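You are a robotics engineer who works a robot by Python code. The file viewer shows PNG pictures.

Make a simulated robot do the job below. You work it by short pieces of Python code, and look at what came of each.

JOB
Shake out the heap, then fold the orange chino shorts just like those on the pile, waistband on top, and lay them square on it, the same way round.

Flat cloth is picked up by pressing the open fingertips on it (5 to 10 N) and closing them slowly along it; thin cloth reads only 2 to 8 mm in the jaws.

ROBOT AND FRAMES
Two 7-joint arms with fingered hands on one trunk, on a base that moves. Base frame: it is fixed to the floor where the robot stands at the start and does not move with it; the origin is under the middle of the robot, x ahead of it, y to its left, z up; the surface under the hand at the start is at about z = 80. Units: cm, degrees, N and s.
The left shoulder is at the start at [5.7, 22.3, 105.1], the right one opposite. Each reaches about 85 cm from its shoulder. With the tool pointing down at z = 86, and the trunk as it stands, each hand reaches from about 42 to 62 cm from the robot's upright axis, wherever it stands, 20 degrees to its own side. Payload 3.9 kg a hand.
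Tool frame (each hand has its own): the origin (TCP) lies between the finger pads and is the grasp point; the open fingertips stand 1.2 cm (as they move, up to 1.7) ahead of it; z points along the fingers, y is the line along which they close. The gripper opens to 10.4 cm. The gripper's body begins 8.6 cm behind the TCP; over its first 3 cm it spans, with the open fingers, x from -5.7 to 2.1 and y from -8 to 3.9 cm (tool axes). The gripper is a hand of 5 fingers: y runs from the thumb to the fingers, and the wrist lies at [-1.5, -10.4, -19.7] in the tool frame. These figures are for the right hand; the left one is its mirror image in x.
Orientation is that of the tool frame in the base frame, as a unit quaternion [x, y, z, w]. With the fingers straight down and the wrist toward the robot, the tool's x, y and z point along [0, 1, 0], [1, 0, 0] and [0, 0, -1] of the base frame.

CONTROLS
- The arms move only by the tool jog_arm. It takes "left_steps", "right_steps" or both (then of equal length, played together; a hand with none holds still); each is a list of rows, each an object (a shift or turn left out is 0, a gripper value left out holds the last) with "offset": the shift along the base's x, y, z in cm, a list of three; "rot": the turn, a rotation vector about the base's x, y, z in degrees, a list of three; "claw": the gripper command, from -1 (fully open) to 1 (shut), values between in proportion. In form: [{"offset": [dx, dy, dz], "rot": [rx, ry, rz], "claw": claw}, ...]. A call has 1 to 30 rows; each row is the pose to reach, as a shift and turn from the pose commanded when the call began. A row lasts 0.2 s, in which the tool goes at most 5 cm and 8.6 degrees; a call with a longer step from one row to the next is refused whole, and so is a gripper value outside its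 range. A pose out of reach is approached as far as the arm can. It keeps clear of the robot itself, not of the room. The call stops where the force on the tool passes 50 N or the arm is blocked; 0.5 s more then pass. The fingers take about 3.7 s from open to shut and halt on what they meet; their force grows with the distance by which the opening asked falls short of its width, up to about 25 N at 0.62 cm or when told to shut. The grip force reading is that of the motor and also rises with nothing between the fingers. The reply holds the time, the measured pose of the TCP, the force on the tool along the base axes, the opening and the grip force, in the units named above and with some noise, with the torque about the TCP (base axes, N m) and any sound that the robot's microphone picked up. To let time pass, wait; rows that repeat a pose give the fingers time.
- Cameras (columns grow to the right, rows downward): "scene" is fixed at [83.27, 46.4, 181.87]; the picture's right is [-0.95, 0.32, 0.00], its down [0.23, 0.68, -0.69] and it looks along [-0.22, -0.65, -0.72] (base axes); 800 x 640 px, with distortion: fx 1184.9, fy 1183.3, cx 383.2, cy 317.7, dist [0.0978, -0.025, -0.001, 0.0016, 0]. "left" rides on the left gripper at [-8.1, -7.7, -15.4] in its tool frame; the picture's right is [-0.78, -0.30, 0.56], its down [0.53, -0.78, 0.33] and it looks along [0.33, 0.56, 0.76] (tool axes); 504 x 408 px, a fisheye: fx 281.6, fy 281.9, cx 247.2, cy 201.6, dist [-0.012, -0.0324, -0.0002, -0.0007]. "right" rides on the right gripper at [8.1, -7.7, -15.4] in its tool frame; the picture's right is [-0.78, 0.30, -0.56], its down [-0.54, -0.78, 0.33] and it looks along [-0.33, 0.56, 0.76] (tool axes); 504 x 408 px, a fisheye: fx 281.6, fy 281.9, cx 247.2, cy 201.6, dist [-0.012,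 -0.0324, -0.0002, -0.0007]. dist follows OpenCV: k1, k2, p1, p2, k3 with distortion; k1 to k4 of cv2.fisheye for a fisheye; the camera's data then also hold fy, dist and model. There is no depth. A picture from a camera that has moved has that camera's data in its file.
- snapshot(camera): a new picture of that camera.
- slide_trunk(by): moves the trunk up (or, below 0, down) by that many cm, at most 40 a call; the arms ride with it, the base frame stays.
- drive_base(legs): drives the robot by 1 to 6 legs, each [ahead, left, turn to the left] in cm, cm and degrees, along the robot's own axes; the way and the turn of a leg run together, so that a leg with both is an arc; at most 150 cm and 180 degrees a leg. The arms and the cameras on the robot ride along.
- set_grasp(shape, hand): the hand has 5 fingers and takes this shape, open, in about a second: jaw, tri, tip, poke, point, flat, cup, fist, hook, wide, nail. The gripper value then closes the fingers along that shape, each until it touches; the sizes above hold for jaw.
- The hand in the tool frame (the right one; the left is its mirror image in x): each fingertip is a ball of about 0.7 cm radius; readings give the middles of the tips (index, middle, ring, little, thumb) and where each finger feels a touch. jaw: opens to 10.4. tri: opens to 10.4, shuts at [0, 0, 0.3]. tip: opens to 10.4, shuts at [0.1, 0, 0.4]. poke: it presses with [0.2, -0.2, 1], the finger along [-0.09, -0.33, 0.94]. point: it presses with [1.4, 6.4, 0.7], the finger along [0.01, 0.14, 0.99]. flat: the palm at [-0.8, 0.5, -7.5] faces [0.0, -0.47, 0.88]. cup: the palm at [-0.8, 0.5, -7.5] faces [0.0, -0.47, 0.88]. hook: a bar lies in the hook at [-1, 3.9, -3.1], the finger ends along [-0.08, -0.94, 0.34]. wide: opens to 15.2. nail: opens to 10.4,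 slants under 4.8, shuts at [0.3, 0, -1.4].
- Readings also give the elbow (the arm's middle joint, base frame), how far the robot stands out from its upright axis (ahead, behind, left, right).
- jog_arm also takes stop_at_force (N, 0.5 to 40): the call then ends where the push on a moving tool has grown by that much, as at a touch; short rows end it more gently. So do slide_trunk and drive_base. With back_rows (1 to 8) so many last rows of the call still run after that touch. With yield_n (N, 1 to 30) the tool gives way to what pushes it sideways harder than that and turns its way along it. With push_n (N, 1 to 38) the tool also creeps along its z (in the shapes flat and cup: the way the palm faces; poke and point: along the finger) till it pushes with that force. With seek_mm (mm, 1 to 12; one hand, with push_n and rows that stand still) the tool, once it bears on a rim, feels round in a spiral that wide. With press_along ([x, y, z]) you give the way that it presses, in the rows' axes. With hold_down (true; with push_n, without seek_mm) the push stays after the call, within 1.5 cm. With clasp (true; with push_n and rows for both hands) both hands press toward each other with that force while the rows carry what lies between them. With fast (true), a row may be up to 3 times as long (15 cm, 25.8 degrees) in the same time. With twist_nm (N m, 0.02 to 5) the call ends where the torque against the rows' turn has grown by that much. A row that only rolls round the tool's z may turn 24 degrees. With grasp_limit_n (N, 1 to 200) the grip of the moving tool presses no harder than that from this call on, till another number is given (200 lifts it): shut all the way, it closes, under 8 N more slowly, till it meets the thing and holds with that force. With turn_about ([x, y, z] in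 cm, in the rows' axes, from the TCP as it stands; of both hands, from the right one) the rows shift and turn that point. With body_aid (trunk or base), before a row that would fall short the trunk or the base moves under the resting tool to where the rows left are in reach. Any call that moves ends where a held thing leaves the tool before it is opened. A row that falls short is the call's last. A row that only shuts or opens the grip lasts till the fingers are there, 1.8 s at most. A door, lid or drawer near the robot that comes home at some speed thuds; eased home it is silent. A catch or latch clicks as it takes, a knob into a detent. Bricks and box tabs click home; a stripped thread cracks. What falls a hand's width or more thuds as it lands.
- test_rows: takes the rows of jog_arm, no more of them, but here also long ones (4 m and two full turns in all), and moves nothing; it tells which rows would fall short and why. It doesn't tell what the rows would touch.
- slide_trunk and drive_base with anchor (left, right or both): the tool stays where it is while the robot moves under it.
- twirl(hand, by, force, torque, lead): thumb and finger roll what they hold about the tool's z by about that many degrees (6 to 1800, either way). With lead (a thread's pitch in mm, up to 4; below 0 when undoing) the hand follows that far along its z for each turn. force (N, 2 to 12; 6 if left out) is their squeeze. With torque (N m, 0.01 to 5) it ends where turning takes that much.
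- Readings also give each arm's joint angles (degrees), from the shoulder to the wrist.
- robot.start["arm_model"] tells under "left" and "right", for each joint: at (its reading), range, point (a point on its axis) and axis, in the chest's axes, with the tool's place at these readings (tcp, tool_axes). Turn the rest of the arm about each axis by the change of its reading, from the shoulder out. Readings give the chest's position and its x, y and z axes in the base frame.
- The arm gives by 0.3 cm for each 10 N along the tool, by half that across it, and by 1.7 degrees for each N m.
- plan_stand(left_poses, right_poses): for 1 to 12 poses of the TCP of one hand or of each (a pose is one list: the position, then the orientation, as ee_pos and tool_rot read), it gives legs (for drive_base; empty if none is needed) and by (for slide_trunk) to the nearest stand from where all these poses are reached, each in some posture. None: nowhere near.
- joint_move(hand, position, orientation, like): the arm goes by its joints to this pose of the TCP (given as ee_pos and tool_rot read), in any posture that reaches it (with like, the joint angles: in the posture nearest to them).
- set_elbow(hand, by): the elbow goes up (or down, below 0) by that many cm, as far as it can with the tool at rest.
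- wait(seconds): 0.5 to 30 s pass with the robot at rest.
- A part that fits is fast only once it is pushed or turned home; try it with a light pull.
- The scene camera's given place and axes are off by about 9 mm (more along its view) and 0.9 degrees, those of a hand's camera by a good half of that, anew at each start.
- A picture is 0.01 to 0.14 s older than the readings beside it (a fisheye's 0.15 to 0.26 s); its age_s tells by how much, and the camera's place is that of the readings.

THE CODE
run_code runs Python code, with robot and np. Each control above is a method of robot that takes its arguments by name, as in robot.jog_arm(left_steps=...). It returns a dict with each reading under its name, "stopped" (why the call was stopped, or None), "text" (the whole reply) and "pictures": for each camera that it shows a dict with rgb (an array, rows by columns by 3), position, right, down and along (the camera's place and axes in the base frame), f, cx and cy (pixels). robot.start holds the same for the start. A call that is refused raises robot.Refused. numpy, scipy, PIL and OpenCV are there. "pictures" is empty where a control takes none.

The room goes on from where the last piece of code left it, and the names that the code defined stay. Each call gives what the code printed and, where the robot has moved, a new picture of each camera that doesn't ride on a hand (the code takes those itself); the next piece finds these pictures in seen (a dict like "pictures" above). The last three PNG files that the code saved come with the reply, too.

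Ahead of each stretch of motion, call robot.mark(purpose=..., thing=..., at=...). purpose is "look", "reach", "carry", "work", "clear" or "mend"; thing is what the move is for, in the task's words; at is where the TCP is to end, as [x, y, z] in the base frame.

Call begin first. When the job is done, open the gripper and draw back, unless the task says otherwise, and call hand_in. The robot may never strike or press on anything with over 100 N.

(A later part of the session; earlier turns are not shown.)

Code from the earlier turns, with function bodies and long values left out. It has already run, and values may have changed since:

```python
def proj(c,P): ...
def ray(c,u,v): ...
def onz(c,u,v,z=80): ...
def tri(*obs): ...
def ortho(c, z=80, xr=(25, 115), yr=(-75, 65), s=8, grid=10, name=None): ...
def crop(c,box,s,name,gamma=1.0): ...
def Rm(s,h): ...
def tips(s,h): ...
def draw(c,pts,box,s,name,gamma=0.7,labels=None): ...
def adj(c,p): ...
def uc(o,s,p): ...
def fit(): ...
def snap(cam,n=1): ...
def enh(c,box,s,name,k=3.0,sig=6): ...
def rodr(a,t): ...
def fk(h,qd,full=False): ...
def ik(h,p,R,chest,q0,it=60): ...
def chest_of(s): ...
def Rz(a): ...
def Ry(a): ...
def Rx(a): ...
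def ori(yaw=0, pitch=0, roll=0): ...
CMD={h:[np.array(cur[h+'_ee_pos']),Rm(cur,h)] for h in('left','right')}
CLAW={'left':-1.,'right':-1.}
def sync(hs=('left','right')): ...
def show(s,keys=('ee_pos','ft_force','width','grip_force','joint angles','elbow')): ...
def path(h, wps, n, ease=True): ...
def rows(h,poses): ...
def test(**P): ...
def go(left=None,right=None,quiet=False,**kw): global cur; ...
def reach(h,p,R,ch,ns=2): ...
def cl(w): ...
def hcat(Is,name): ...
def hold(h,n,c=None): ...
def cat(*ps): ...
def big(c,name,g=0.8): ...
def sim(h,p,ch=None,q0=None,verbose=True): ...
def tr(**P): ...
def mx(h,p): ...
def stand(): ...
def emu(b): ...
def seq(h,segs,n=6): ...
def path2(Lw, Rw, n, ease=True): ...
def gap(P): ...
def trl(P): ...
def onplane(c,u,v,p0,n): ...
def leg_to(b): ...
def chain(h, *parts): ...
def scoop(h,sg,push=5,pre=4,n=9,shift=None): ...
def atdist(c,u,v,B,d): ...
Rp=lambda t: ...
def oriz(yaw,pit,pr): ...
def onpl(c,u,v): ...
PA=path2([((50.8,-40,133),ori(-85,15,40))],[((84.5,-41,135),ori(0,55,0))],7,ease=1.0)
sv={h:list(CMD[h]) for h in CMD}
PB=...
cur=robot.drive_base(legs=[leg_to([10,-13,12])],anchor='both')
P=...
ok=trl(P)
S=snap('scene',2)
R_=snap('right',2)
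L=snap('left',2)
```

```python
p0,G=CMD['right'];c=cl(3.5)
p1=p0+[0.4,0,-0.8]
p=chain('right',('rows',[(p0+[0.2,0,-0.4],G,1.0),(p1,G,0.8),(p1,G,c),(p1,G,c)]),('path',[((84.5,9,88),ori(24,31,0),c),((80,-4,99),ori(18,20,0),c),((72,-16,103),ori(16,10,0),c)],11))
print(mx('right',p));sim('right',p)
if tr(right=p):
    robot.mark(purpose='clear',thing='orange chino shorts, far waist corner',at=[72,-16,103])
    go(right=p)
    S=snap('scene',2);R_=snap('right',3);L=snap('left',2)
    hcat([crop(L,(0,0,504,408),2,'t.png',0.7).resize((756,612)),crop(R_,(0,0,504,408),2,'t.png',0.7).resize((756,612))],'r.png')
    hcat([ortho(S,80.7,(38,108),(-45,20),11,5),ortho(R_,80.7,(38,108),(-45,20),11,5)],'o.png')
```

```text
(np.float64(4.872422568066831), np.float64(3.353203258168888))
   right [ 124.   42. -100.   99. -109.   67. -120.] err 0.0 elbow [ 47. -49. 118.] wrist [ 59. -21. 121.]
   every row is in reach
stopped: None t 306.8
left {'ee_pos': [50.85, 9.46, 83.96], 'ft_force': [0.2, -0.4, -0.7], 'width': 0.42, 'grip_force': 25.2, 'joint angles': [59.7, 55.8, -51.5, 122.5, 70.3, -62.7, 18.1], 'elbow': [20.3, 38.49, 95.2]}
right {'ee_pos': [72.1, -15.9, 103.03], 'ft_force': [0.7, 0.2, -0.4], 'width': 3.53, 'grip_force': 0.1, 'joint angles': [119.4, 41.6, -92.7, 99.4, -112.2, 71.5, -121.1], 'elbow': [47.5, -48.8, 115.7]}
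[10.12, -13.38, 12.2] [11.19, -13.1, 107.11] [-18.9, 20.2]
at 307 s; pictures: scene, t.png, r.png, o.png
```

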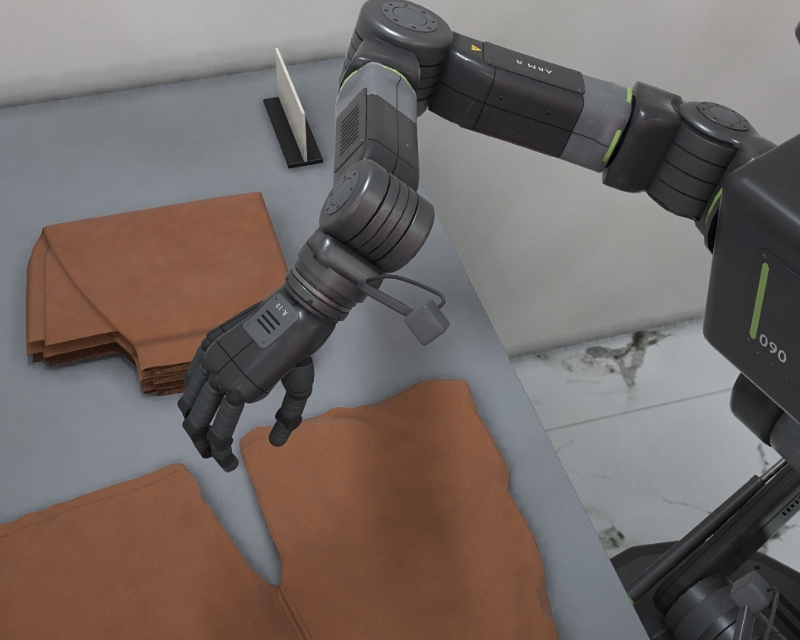

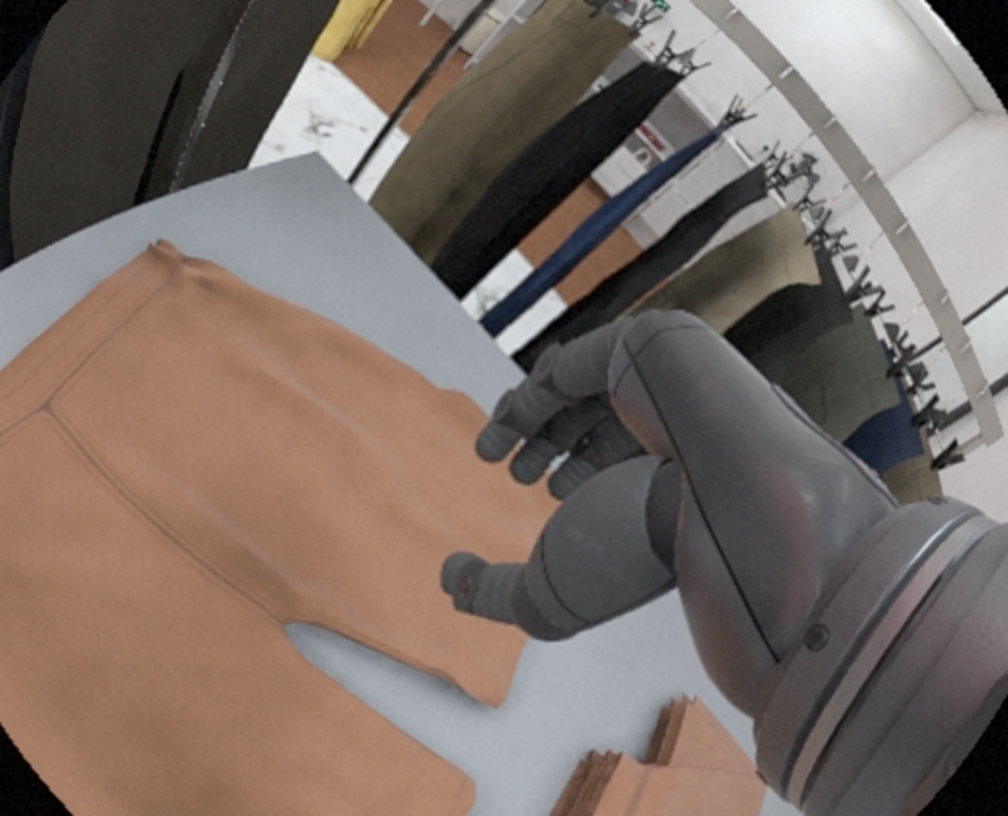

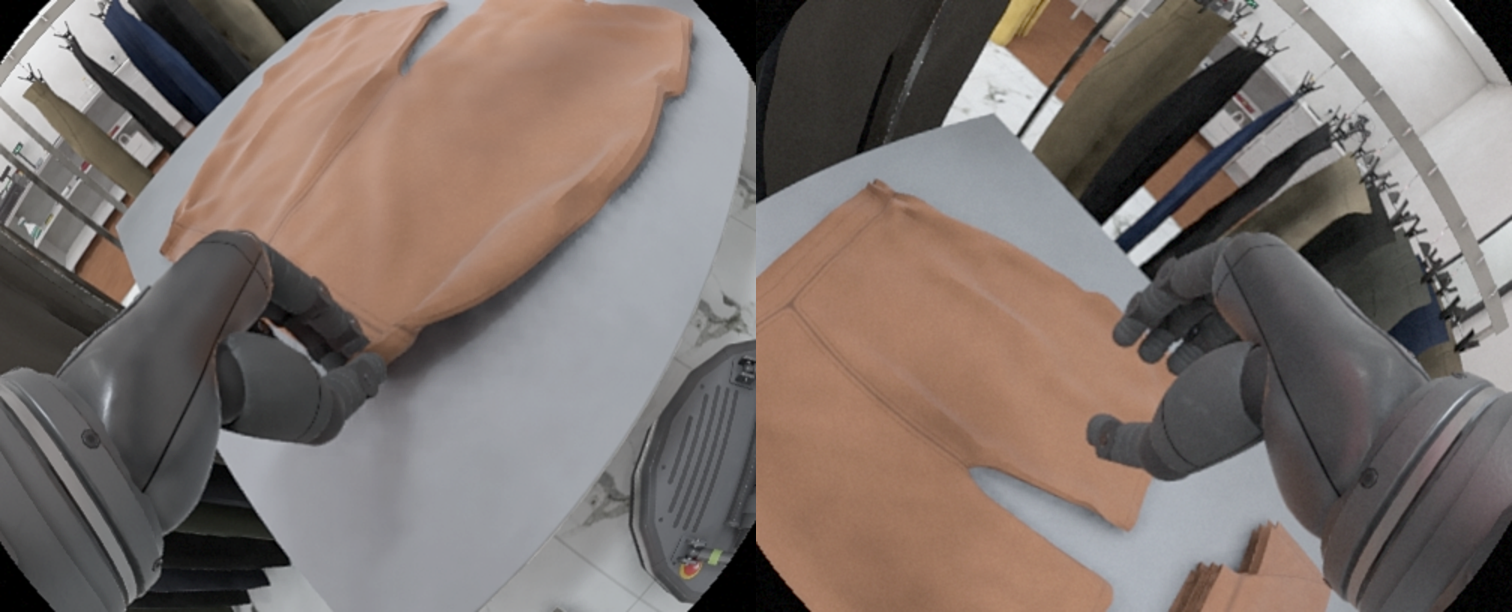

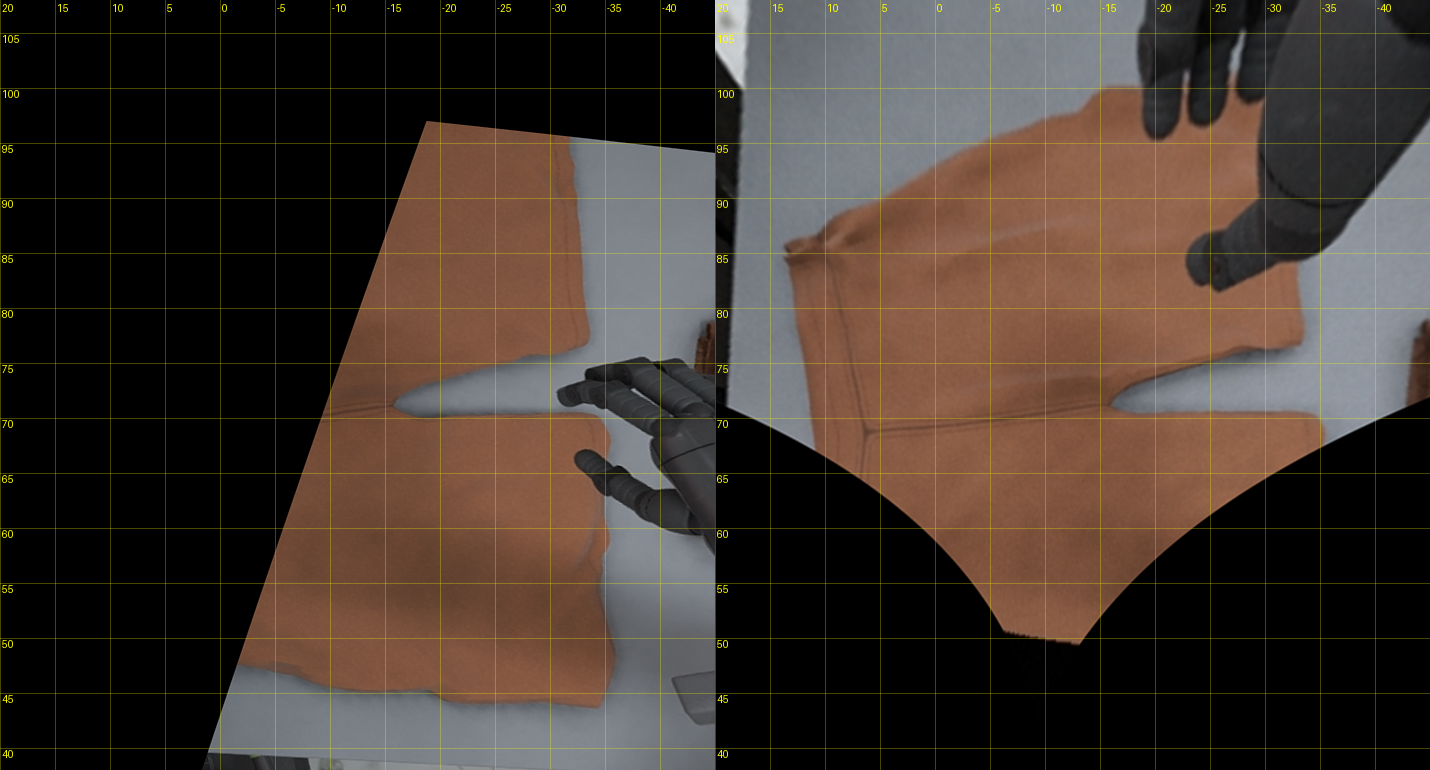

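```python
def chest_at(b,z):
    f=np.interp(z,[86,96.7,107.1,118],[11,5.9,1.2,0]);bow=np.interp(z,[86,96.7,107.1,118],[27,17.7,8.6,2])
    R=Rz(b[2])@Ry(bow);return (np.array([b[0],b[1],z])+Rz(b[2])@[f,0,0],R)
print(chest_at(stand(),107.1),chest_of(cur))
def tst(h,pos,R,b,z,q0=None):
    q,e,ps=ik(h,np.array(pos,float),R,chest_at(b,z),cur[h+'_joint angles'] if q0 is None else q0,150)
    return f"{h[0]} e{e:.1f} j4={q[3]:.0f} q={q.round(0)} elb{ps[3].round(0)}"
for hd in(5,0,-5,-10):
    b=[11,-13,hd];print('heading',hd)
    print('  P1',tst('left',(50.8,9.5,84),ori(-30,5,-8),b,107),'|',tst('right',(45.5,-32,81.2),ori(15,2),b,107))
    for z in(97,93):
        for pt in(20,30,40): print('  P2',z,pt,tst('right',(99.5,-28,83),ori(3,pt),b,z))
for b in([12,-13,-15],[12,-13,-25],[12,-13,-35],[14,-2,-30],[16,3,-35]):
    for z in(97,93):
        print(b,z,tst('left',(95,-13.5,81.2),ori(0,-3),b,z),'|',tst('right',(73,-14.5,81.2),ori(6,2),b,z))
```

```text
(array([ 11.29, -13.13, 107.1 ]), array([[ 0.97, -0.21,  0.15],
       [ 0.21,  0.98,  0.03],
       [-0.15,  0.  ,  0.99]])) (array([ 11.19, -13.1 , 107.11]), array([[ 0.97, -0.21,  0.15],
       [ 0.21,  0.98,  0.03],
       [-0.15, -0.  ,  0.99]]))
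heading 5
  P1 l e0.0 j4=130 q=[ 53.  69. -48. 130.  70. -57.  24.] elb[22. 41. 98.] | r e4.9 j4=141 q=[ 116.   76. -123.  141. -126.   56. -115.] elb[ 30. -65. 108.]
  P2 97 20 r e0.0 j4=38 q=[ 110.   20.  -91.   38. -116.   40. -146.] elb[ 55. -41.  97.]
  P2 97 30 r e0.0 j4=52 q=[ 108.   26.  -93.   52. -138.   34. -124.] elb[ 54. -44.  96.]
  P2 97 40 r e0.2 j4=58 q=[ 114.   27. -114.   58. -161.   29.  -85.] elb[ 53. -45.  99.]
  P2 93 20 r e0.0 j4=47 q=[ 117.   24.  -90.   47. -118.   46. -143.] elb[ 56. -43.  95.]
  P2 93 30 r e0.0 j4=59 q=[ 114.   30.  -91.   59. -137.   40. -125.] elb[ 55. -46.  94.]
  P2 93 40 r e0.0 j4=67 q=[ 110.   33.  -89.   67. -159.   37. -108.] elb[ 54. -48.  91.]
heading 0
  P1 l e0.0 j4=134 q=[ 49.  80. -46. 134.  71. -50.  27.] elb[ 22.  41. 102.] | r e3.6 j4=141 q=[ 113.   67. -120.  141. -130.   57. -110.] elb[ 30. -65. 109.]
  P2 97 20 r e0.0 j4=19 q=[ 109.    5.  -87.   19. -109.   37. -161.] elb[ 53. -36.  97.]
  P2 97 30 r e0.0 j4=41 q=[ 107.   15.  -93.   41. -133.   31. -130.] elb[ 53. -42.  96.]
  P2 97 40 r e0.0 j4=50 q=[ 105.   19.  -95.   50. -161.   28. -102.] elb[ 52. -44.  94.]
  P2 93 20 r e0.0 j4=35 q=[ 116.   13.  -88.   35. -114.   43. -150.] elb[ 55. -40.  95.]
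  P2 93 30 r e0.0 j4=51 q=[ 114.   20.  -91.   51. -133.   37. -129.] elb[ 54. -44.  94.]
  P2 93 40 r e0.0 j4=59 q=[ 110.   24.  -89.   59. -157.   35. -110.] elb[ 53. -46.  91.]
heading -5
  P1 l e0.0 j4=137 q=[ 44.  91. -46. 137.  70. -41.  31.] elb[ 22.  41. 107.] | r e2.3 j4=141 q=[ 108.   61. -115.  141. -134.   60. -107.] elb[ 29. -65. 109.]
  P2 97 20 r e1.4 j4=9 q=[ 108.   -6.  -87.    9. -103.   33. -168.] elb[ 51. -33.  97.]
  P2 97 30 r e0.0 j4=24 q=[ 106.    2.  -91.   24. -122.   26. -145.] elb[ 51. -38.  95.]
  P2 97 40 r e0.0 j4=38 q=[ 103.    8.  -91.   38. -158.   23. -110.] elb[ 51. -42.  94.]
  P2 93 20 r e0.1 j4=9 q=[ 116.   -6.  -84.    9. -103.   39. -169.] elb[ 53. -34.  95.]
  P2 93 30 r e0.0 j4=39 q=[ 114.    9.  -90.   39. -128.   34. -136.] elb[ 53. -42.  93.]
  P2 93 40 r e0.0 j4=50 q=[ 110.   14.  -90.   50. -155.   31. -113.] elb[ 52. -45.  91.]
heading -10
  P1 l e0.0 j4=140 q=[ 41. 104. -50. 140.  68. -30.  35.] elb[ 23.  40. 112.] | r e0.9 j4=141 q=[ 103.   55. -109.  141. -138.   63. -106.] elb[ 27. -65. 107.]
  P2 97 20 r e8.1 j4=11 q=[ 109.  -10. -101.   11.  -93.   29. -163.] elb[ 49. -31.  96.]
  P2 97 30 r e1.2 j4=7 q=[ 106.  -12.  -85.    7. -111.   21. -163.] elb[ 49. -33.  95.]
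  P2 97 40 r e0.0 j4=18 q=[ 104.   -7.  -93.   18. -141.   14. -125.] elb[ 49. -36.  94.]
  P2 93 20 r e2.9 j4=11 q=[ 116.  -10.  -90.   11. -100.   35. -166.] elb[ 51. -32.  94.]
  P2 93 30 r e0.0 j4=19 q=[ 113.   -6.  -86.   19. -117.   29. -153.] elb[ 51. -37.  93.]
  P2 93 40 r e0.0 j4=37 q=[ 111.    2.  -90.   37. -149.   25. -118.] elb[ 51. -42.  92.]
[12, -13, -15] 97 l e0.0 j4=32 q=[104.  11. -57.  32.  43. -75.  32.] elb[59.  2. 95.] | r e0.0 j4=80 q=[ 116.    1.  -93.   80. -116.   70. -115.] elb[ 47. -44. 101.]
[12, -13, -15] 93 l e0.0 j4=41 q=[110.  14. -57.  41.  44. -82.  34.] elb[61.  4. 92.] | r e0.0 j4=83 q=[ 123.    1.  -89.   83. -113.   74. -115.] elb[ 48. -44.  99.]
[12, -13, -25] 97 l e0.0 j4=54 q=[ 98.  31. -54.  54.  42. -83.  38.] elb[63.  5. 92.] | r e0.0 j4=67 q=[ 115.  -14.  -91.   67. -113.   66. -123.] elb[ 43. -41. 100.]
[12, -13, -25] 93 l e0.0 j4=60 q=[104.  34. -53.  60.  44. -89.  39.] elb[64.  6. 89.] | r e0.0 j4=69 q=[ 123.  -14.  -88.   69. -111.   71. -122.] elb[ 45. -42.  98.]
[12, -13, -35] 97 l e0.0 j4=68 q=[ 91.  49. -48.  68.  44. -87.  41.] elb[64.  7. 91.] | r e4.2 j4=64 q=[ 107.  -20.  -82.   64. -123.   66. -129.] elb[ 39. -43. 102.]
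[12, -13, -35] 93 l e0.0 j4=71 q=[ 97.  50. -46.  71.  45. -93.  40.] elb[66.  6. 88.] | r e3.8 j4=66 q=[ 129.  -20.  -95.   66. -102.   57. -122.] elb[ 41. -44.  96.]
[14, -2, -30] 97 l e0.0 j4=54 q=[ 99.  26. -56.  54.  39. -86.  47.] elb[66.  9. 92.] | r e0.0 j4=77 q=[ 115.   -3.  -91.   77. -111.   63. -129.] elb[ 41. -39. 100.]
[14, -2, -30] 93 l e0.0 j4=59 q=[105.  29. -55.  59.  40. -92.  47.] elb[68.  9. 90.] | r e0.0 j4=79 q=[ 122.   -2.  -88.   79. -109.   68. -129.] elb[ 42. -40.  98.]
[16, 3, -35] 97 l e0.0 j4=60 q=[ 97.  29. -55.  60.  37. -91.  53.] elb[69. 11. 92.] | r e0.0 j4=78 q=[ 115.   -1.  -91.   78. -109.   61. -134.] elb[ 39. -37. 100.]
[16, 3, -35] 93 l e0.0 j4=64 q=[104.  31. -54.  64.  39. -96.  53.] elb[71. 11. 89.] | r e0.0 j4=81 q=[ 122.   -1.  -87.   81. -107.   66. -134.] elb[ 40. -38.  98.]
at 307 s; pictures: none, as the robot has not moved
```

```python
robot.mark(purpose='reach',thing='orange chino shorts, near hem corner',at=[45.5,-32,88])
cur=robot.slide_trunk(by=11.5,anchor='both');sync();show(cur)
c=cl(4.6)
p=path('right',[((56,-27,96),ori(22,5,0),c),((46.5,-31.5,86.5),ori(25,3,0),c)],11)
print(mx('right',p));sim('right',p)
if tr(right=p):
    go(right=p)
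    S=snap('scene',2);R_=snap('right',3)
    hcat([crop(R_,(100,120,400,408),3,'t.png',0.7),crop(S,(380,310,560,520),4,'t.png',0.7)],'r.png')
    hcat([ortho(S,80.7,(36,60),(-42,-18),25,2),ortho(R_,80.7,(36,60),(-42,-18),25,2)],'o.png')
```

```text
stopped: None t 309.1
left {'ee_pos': [50.82, 9.47, 83.83], 'ft_force': [0.1, -0.6, -0.8], 'width': 0.42, 'grip_force': 25.0, 'joint angles': [45.3, 50.8, -60.8, 107.5, 63.3, -47.1, 8.5], 'elbow': [17.2, 35.9, 103.6]}
right {'ee_pos': [72.06, -15.92, 102.83], 'ft_force': [0.5, -0.1, -0.1], 'width': 3.53, 'grip_force': 0.1, 'joint angles': [102.3, 39.8, -101.8, 96.6, -125.0, 58.8, -113.5], 'elbow': [45.9, -48.3, 123.3]}
[10.12, -13.38, 12.2] [7.83, -13.84, 118.93] [-30.4, 8.7]
(np.float64(4.089749539578481), np.float64(1.6488562655033567))
   right [  85.   82. -119.  141. -161.   50. -106.] err 0.3 elbow [ 29. -65. 117.] wrist [ 37. -38. 106.]
   every row is in reach
stopped: None t 311.8
left {'ee_pos': [50.78, 9.4, 84.0], 'ft_force': [0.2, -0.3, -0.8], 'width': 0.42, 'grip_force': 25.3, 'joint angles': [45.4, 50.8, -60.7, 107.5, 63.3, -47.2, 8.5], 'elbow': [17.2, 35.9, 103.6]}
right {'ee_pos': [46.37, -31.52, 86.69], 'ft_force': [0.3, 0.2, -0.1], 'width': 4.51, 'grip_force': 0.0, 'joint angles': [83.1, 81.6, -116.9, 142.4, -161.3, 52.1, -105.8], 'elbow': [29.3, -64.9, 117.0]}
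[10.12, -13.38, 12.2] [7.69, -13.96, 118.93] [-30.4, 8.7]
at 312 s; pictures: scene, t.png, r.png, o.png
```

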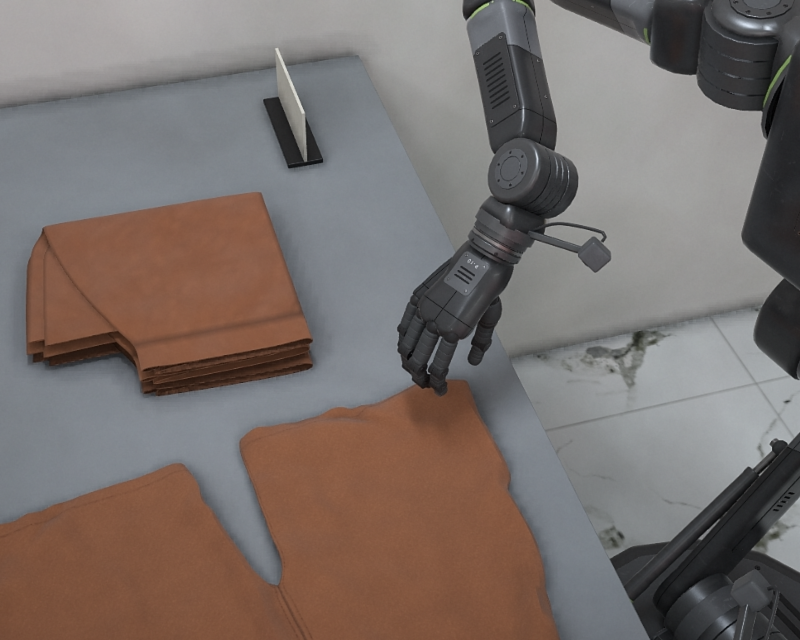

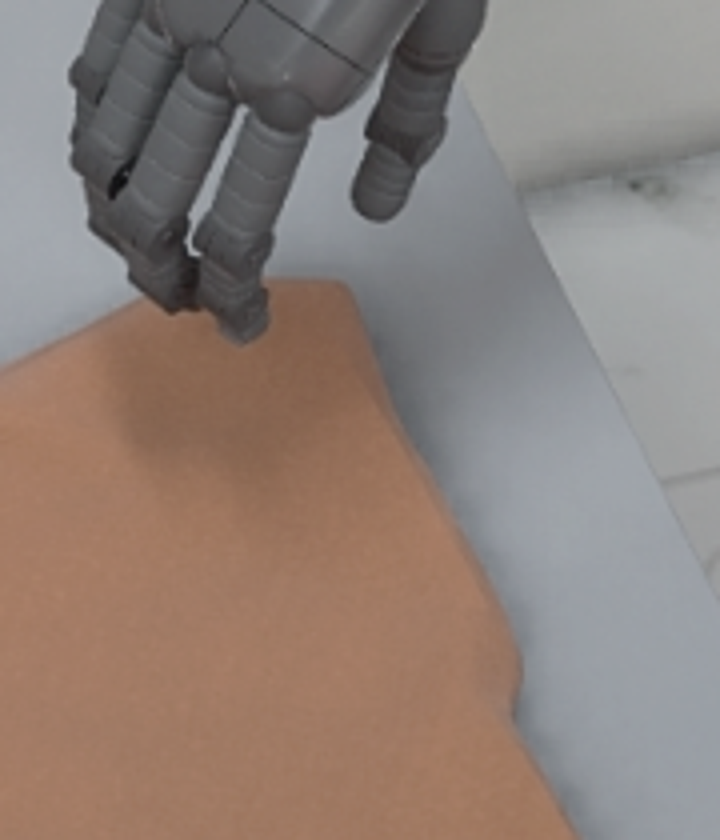

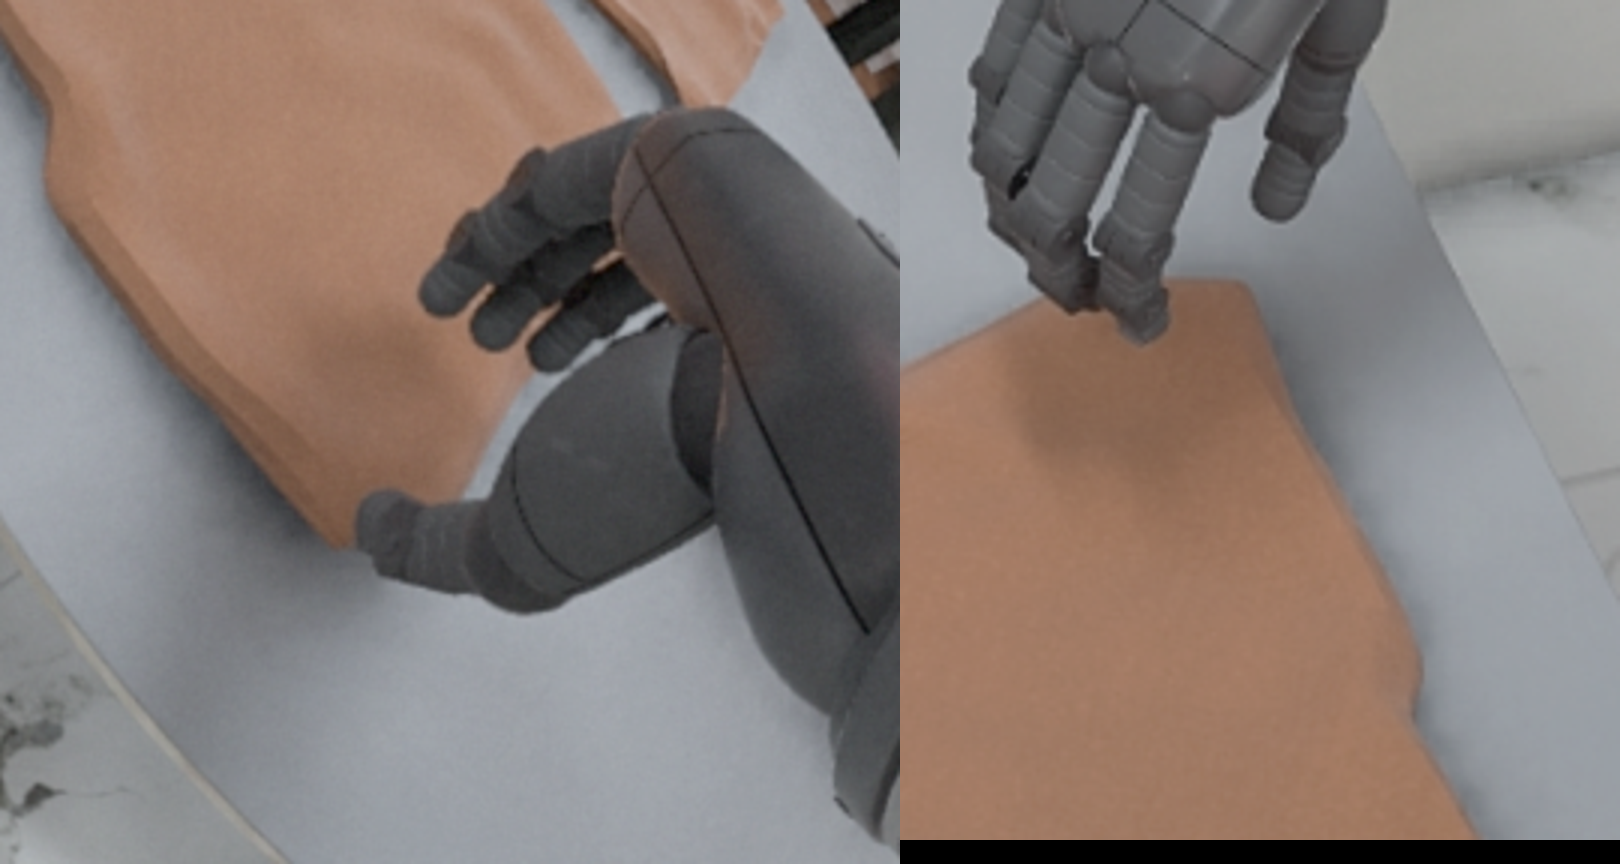

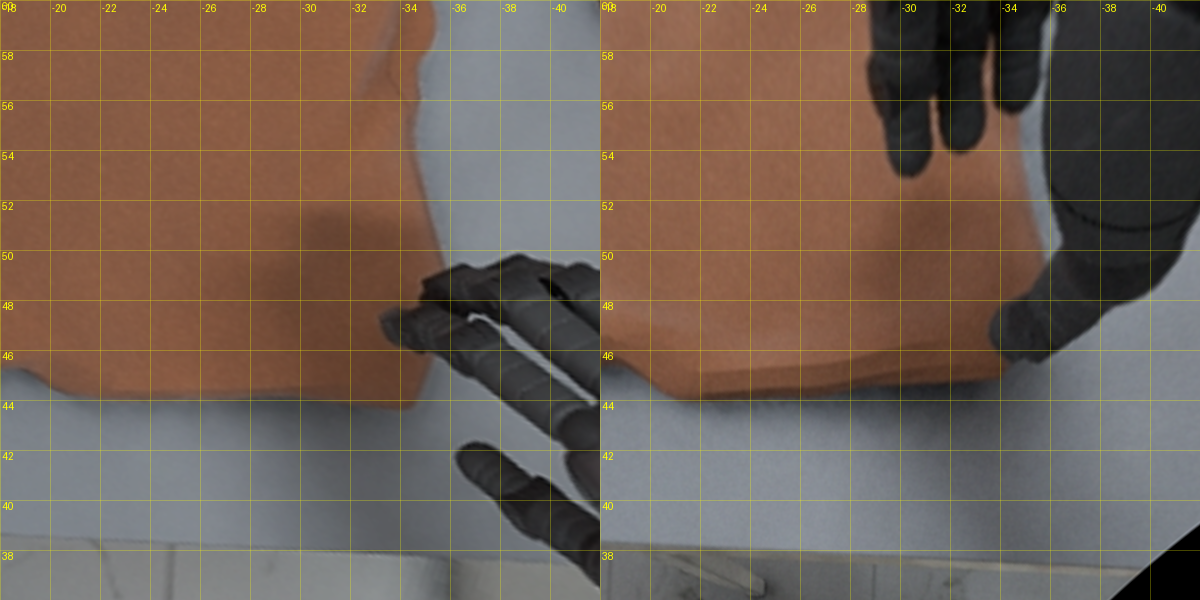

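```python
G=ori(24,2,0);c=CLAW['right']
p=path('right',[((45.4,-31.9,81.9),G,c)],4)
sim('right',p)
if tr(right=p):
    robot.mark(purpose='reach',thing='orange chino shorts, near hem corner',at=[45.4,-31.9,81.4])
    go(right=p);print(tips(cur,'right'))
    go(right=scoop('right',+1,pre=3,n=8),push_n=6);print(tips(cur,'right'))
    R_=snap('right',2);S=snap('scene',1)
    hcat([crop(R_,(130,150,350,350),4,'t.png',0.7),crop(S,(380,310,560,500),4,'t.png',0.7)],'r.png')
```

```text
right [ -10.   68.  -24.  138. -161.   56. -129.] err 0.0 elbow [ 22. -64. 106.] wrist [ 36. -38. 101.]
   every row is in reach
stopped: None t 314.5
left {'ee_pos': [50.79, 9.37, 84.05], 'ft_force': [0.1, -0.5, -0.9], 'width': 0.42, 'grip_force': 26.1, 'joint angles': [45.5, 50.8, -60.7, 107.5, 63.3, -47.3, 8.6], 'elbow': [17.3, 35.9, 103.6]}
right {'ee_pos': [45.37, -31.82, 82.06], 'ft_force': [0.9, 0.3, 0.0], 'width': 4.51, 'grip_force': 0.1, 'joint angles': [-0.6, 73.0, -36.1, 138.4, -163.9, 55.1, -121.2], 'elbow': [24.1, -64.9, 108.1]}
[10.12, -13.38, 12.2] [7.68, -13.95, 118.89] [-30.4, 8.7]
[[ 47.88 -30.03  81.74]
 [ 48.53 -31.55  81.76]
 [ 49.31 -33.07  82.12]
 [ 49.89 -34.31  83.32]
 [ 42.58 -33.12  81.65]]
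stopped: None t 317.6
left {'ee_pos': [50.77, 9.42, 84.03], 'ft_force': [0.1, -0.6, -0.7], 'width': 0.42, 'grip_force': 24.9, 'joint angles': [45.5, 50.8, -60.7, 107.5, 63.3, -47.3, 8.6], 'elbow': [17.3, 35.9, 103.6]}
right {'ee_pos': [47.65, -30.74, 81.49], 'ft_force': [2.5, 1.4, 7.2], 'width': 0.0, 'grip_force': 18.8, 'joint angles': [4.4, 68.0, -37.5, 134.4, -161.1, 56.6, -126.1], 'elbow': [24.9, -63.6, 105.5]}
[10.12, -13.37, 12.2] [7.66, -13.89, 118.89] [-30.4, 8.7]
[[ 47.7  -30.09  81.13]
 [ 48.4  -31.63  81.12]
 [ 48.81 -33.33  81.49]
 [ 49.51 -34.52  82.76]
 [ 46.24 -31.29  81.08]]
at 318 s; pictures: scene, t.png, r.png
```

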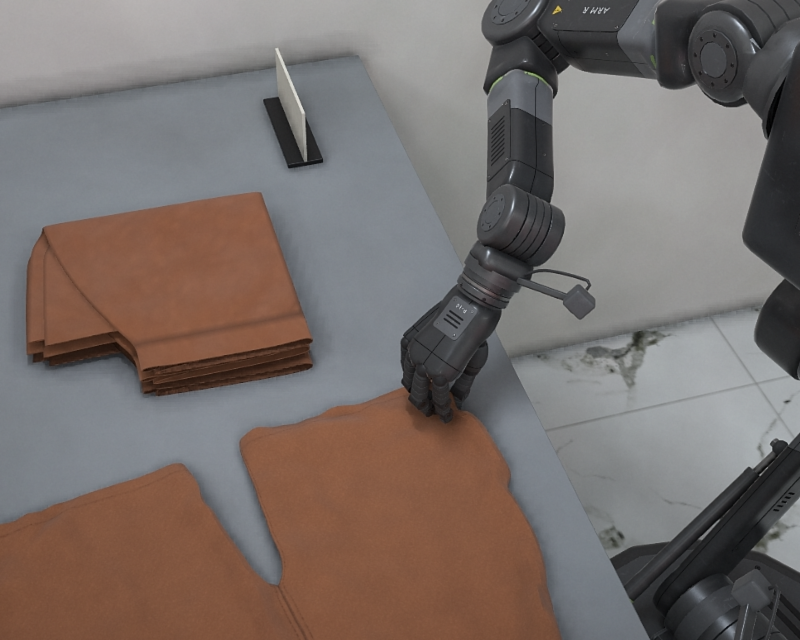

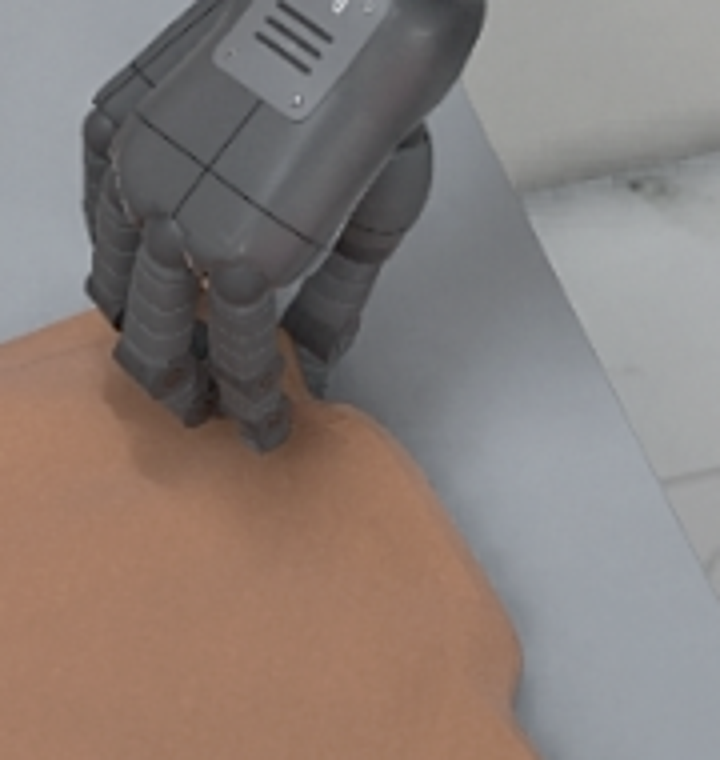

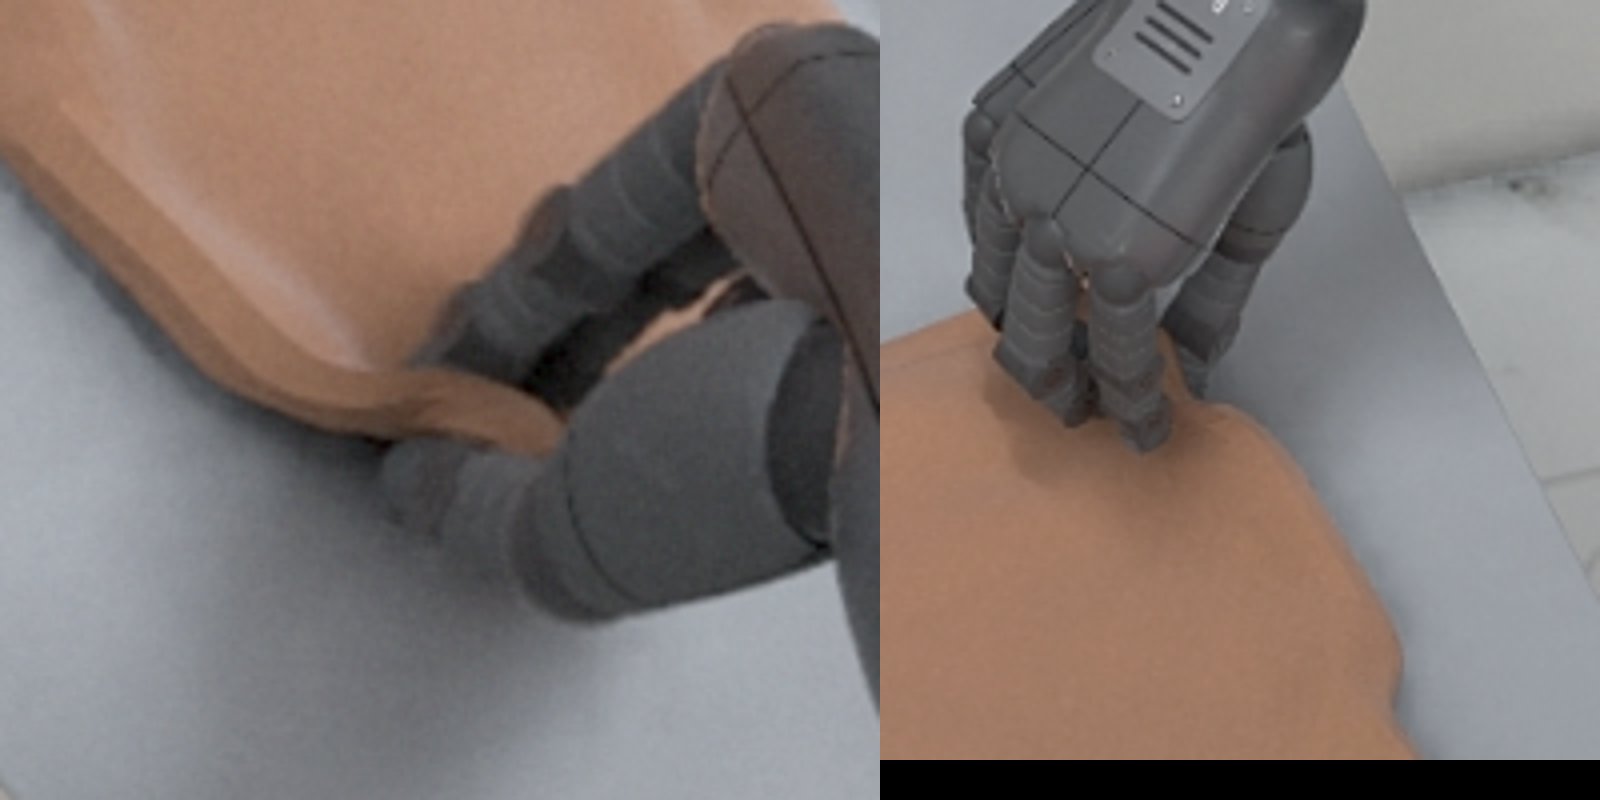

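```python
P=path2([((52,9.5,87.5),ori(-29,5,-8)),((56.5,9.8,92.3),ori(-26,5,-8)),((67,10.5,96.6),ori(-20,7,-10))],
        [((49.5,-30.5,88.5),ori(26,2,0)),((55.5,-29.7,98),ori(22,3,0)),((70.5,-28.4,105.8),ori(14,8,0))],14)
print(mx('left',P['left']),mx('right',P['right']),gap(P).round(1));sim('left',P['left']);sim('right',P['right']);ok=trl(P)
if ok:
    robot.mark(purpose='work',thing='orange chino shorts, fold leg on leg',at=[70.5,-28.4,105.8])
    go(**P)
    S=snap('scene',1);L=snap('left');R_=snap('right')
    hcat([crop(L,(0,0,504,408),2,'t.png',0.7).resize((756,612)),crop(R_,(0,0,504,408),2,'t.png',0.7).resize((756,612))],'r.png')
```

```text
(np.float64(2.065229775856014), np.float64(1.2236539615445527)) (np.float64(3.3643935381939967), np.float64(1.7919121113472332)) [40.3 40.2 40.1 40.1 40.  39.9 39.9 39.9 39.9 40.  40.  40.1 40.1 40.1]
   left [ 67.  32. -56.  78.  70. -59.   7.] err 0.0 elbow [ 29.  30. 108.] wrist [ 57.  19. 114.]
   right [  60.   46.  -35.  103. -134.   86. -148.] err 0.0 elbow [ 41. -53. 108.] wrist [ 58. -33. 124.]
   every row is in reach
stopped: None t 322.1
left {'ee_pos': [67.1, 10.54, 96.71], 'ft_force': [0.2, -0.6, -0.9], 'width': 0.42, 'grip_force': 25.1, 'joint angles': [66.9, 32.8, -56.2, 79.5, 70.2, -59.2, 7.0], 'elbow': [29.0, 30.3, 108.0]}
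right {'ee_pos': [70.4, -28.58, 105.42], 'ft_force': [0.5, 0.4, -0.7], 'width': 0.0, 'grip_force': 25.3, 'joint angles': [59.9, 46.7, -35.9, 104.1, -133.8, 86.3, -146.7], 'elbow': [41.4, -53.0, 108.0]}
[10.12, -13.38, 12.2] [7.9, -13.91, 118.94] [-30.4, 8.7]
at 324 s; pictures: scene, t.png, r.png
```

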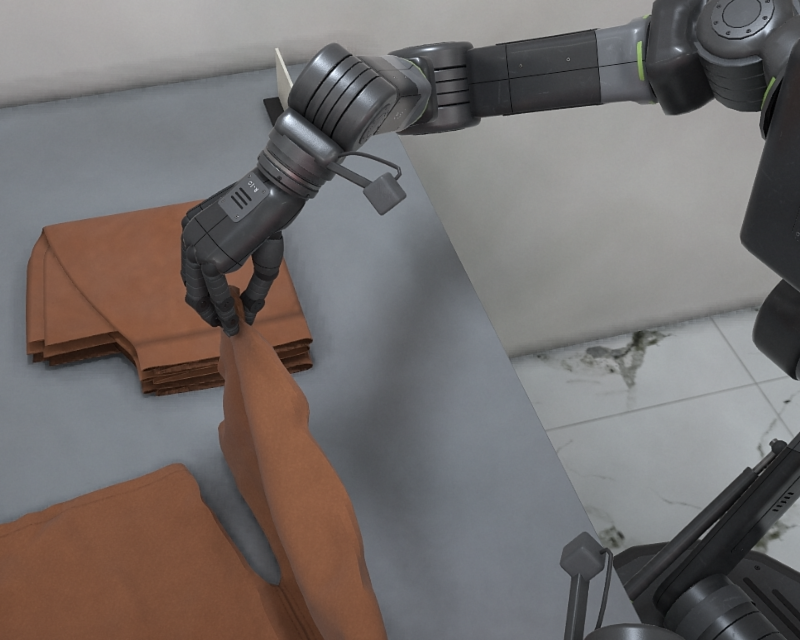

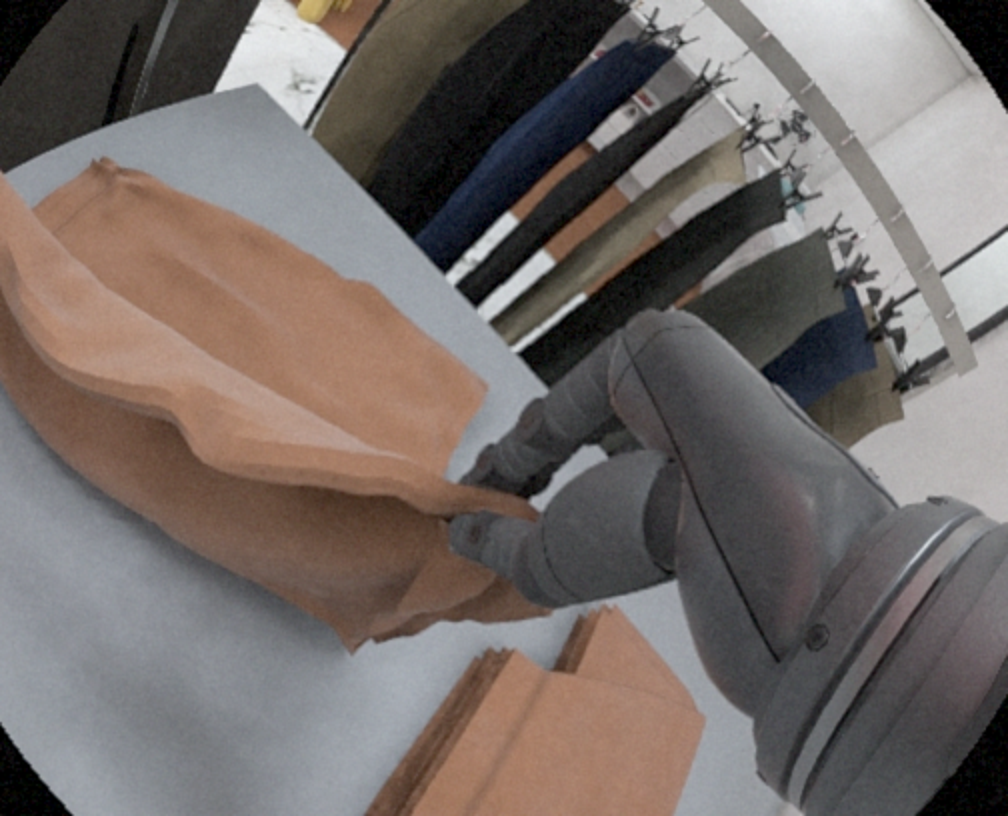

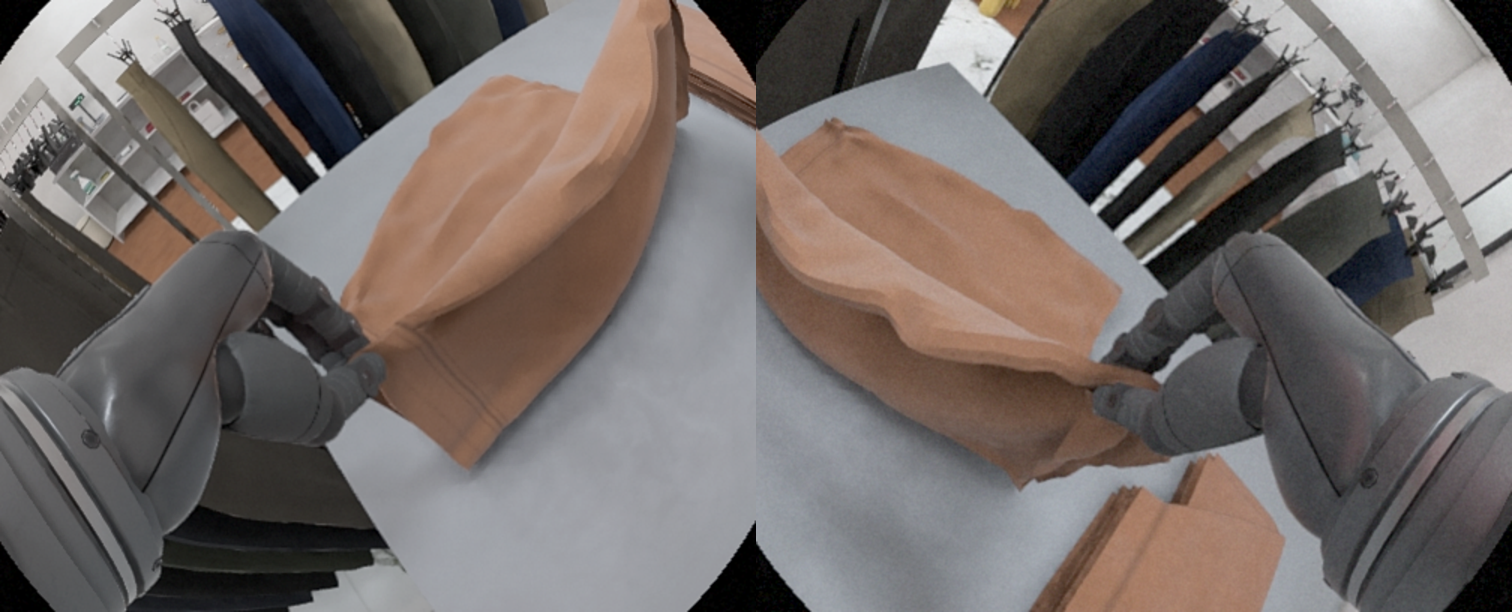

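```python
print('far hem',onz(R_,243.5,192.5,80.9).round(1),'far waist',onz(R_,51,79,81.3).round(1),[onz(R_,u/2,v/2,80.9).round(1) for u,v in[(445,350),(375,285),(300,248),(200,198)]])
robot.mark(purpose='work',thing='orange chino shorts, fold leg on leg',at=[97.3,-26.8,83])
cur=robot.slide_trunk(by=-21.5,anchor='both');sync();show(cur)
P=path2([((77.5,11.1,92.3),ori(-16,8,-12)),((84.3,11.6,84.5),ori(-12,10,-15))],
        [((87,-27.4,98),ori(10,16,0)),((96.3,-26.8,85.2),ori(6,22,0))],12)
print(mx('left',P['left']),mx('right',P['right']),gap(P).round(1));sim('left',P['left']);sim('right',P['right']);ok=trl(P)
```

```text
far hem [101.4 -30.9  80.9] far waist [85.1 12.9 81.3] [array([100.6, -25.2,  80.9]), array([100. , -15.4,  80.9]), array([96.2, -7.7, 80.9]), array([91.3,  2.8, 80.9])]
stopped: None t 327.7
left {'ee_pos': [66.99, 10.55, 96.82], 'ft_force': [0.2, -0.4, -1.0], 'width': 0.42, 'grip_force': 24.7, 'joint angles': [104.4, 33.8, -45.0, 91.3, 78.7, -87.9, 22.3], 'elbow': [38.5, 33.1, 94.3]}
right {'ee_pos': [70.36, -28.56, 105.49], 'ft_force': [0.6, 0.5, -0.8], 'width': 0.0, 'grip_force': 24.5, 'joint angles': [112.5, 42.3, -34.2, 98.2, -117.3, 116.0, -146.4], 'elbow': [53.0, -48.6, 98.3]}
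[10.12, -13.38, 12.2] [16.12, -12.1, 96.03] [-8.9, 30.2]
(np.float64(2.3098917990758028), np.float64(1.1228632695233318)) (np.float64(3.5758649483839187), np.float64(1.9258560682697634)) [40.2 40.1 40.1 40.  40.  40.1 40.1 40.1 40.1 40.2 40.2 40.2]
   left [ 99.  16. -50.  50.  70. -64.   3.] err 0.0 elbow [44. 25. 91.] wrist [ 72.  21. 101.]
   right [  92.   33.  -45.   65. -146.   60. -153.] err 0.0 elbow [ 55. -43.  88.] wrist [ 79. -30. 100.]
   every row is in reach
at 328 s; pictures: scene
```

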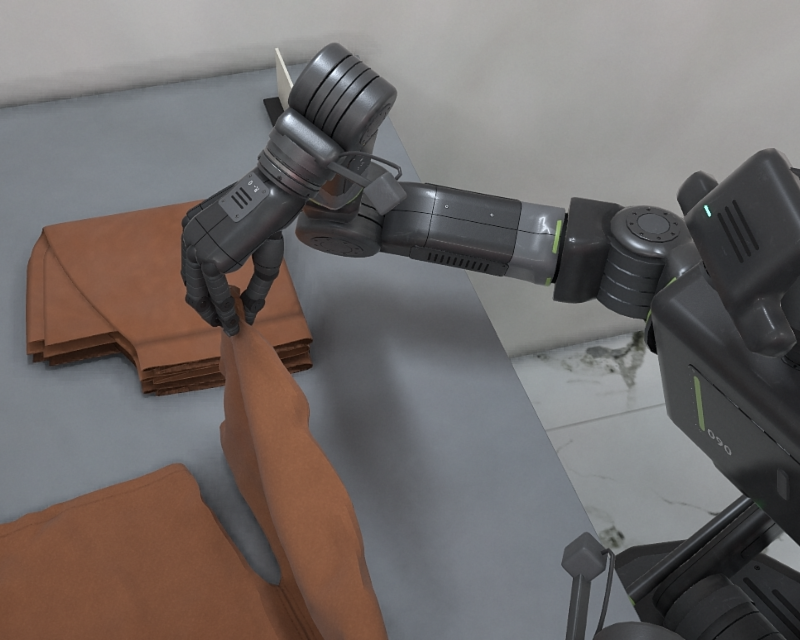

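```python
cur=robot.set_elbow(hand='right',by=11);sync();show(cur)
P=path2([((77.5,11.1,92.3),ori(-13,8,-6)),((84.0,11.4,84.5),ori(-8,10,-3))],
        [((87,-27.4,98),ori(10,16,0)),((96.3,-26.8,85.2),ori(6,22,0))],12)
print(mx('left',P['left']),mx('right',P['right']));ql,_=sim('left',P['left']);qr,_=sim('right',P['right']);ok=trl(P)
ez=ik('right',P['right'][-1][0],P['right'][-1][1],chest_of(cur),qr)[2][3][2];print(ez)
if ok and ez>93:
    go(**P)
    S=snap('scene',2);L=snap('left',2);R_=snap('right',2)
    hcat([crop(L,(0,0,504,408),2,'t.png',0.7).resize((756,612)),crop(R_,(0,0,504,408),2,'t.png',0.7).resize((756,612))],'r.png')
    hcat([ortho(S,81.2,(60,108),(-40,20),9,5),ortho(L,81.2,(60,108),(-40,20),9,5),ortho(R_,81.2,(60,108),(-40,20),9,5)],'o.png')
```

```text
stopped: None t 330.1
left {'ee_pos': [67.08, 10.55, 96.72], 'ft_force': [-0.1, -0.3, -0.9], 'width': 0.42, 'grip_force': 25.2, 'joint angles': [104.6, 33.8, -45.2, 91.1, 78.8, -87.8, 22.3], 'elbow': [38.5, 33.1, 94.2]}
right {'ee_pos': [70.41, -28.57, 105.36], 'ft_force': [0.7, 0.4, -1.0], 'width': 0.0, 'grip_force': 24.9, 'joint angles': [153.8, 55.7, -95.0, 98.1, -89.6, 84.8, -138.9], 'elbow': [43.7, -55.4, 108.9]}
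[10.12, -13.38, 12.2] [16.15, -12.11, 95.93] [-8.9, 30.2]
(np.float64(2.2660777061850164), np.float64(1.7916346215431824)) (np.float64(3.5593612734478497), np.float64(1.9471695443643233))
   left [101.  18. -57.  60.  57. -66.  16.] err 0.0 elbow [44. 25. 91.] wrist [ 71.  16. 102.]
   right [ 121.   40. -105.   65. -119.   41. -130.] err 0.0 elbow [ 54. -46. 100.] wrist [ 79. -30. 100.]
   every row is in reach
100.1661752849982
stopped: None t 333.9
left {'ee_pos': [83.98, 11.37, 84.5], 'ft_force': [0.1, -0.1, -0.4], 'width': 0.42, 'grip_force': 25.1, 'joint angles': [100.8, 18.1, -57.0, 61.1, 57.1, -66.1, 16.7], 'elbow': [43.8, 25.6, 91.6]}
right {'ee_pos': [96.26, -26.81, 85.17], 'ft_force': [-0.3, 0.8, 0.0], 'width': 0.0, 'grip_force': 25.0, 'joint angles': [119.8, 40.3, -101.1, 66.0, -121.4, 42.5, -130.3], 'elbow': [53.7, -46.9, 99.5]}
[10.12, -13.38, 12.2] [16.24, -12.11, 95.93] [-8.9, 30.2]
at 335 s; pictures: scene, t.png, r.png, o.png
```

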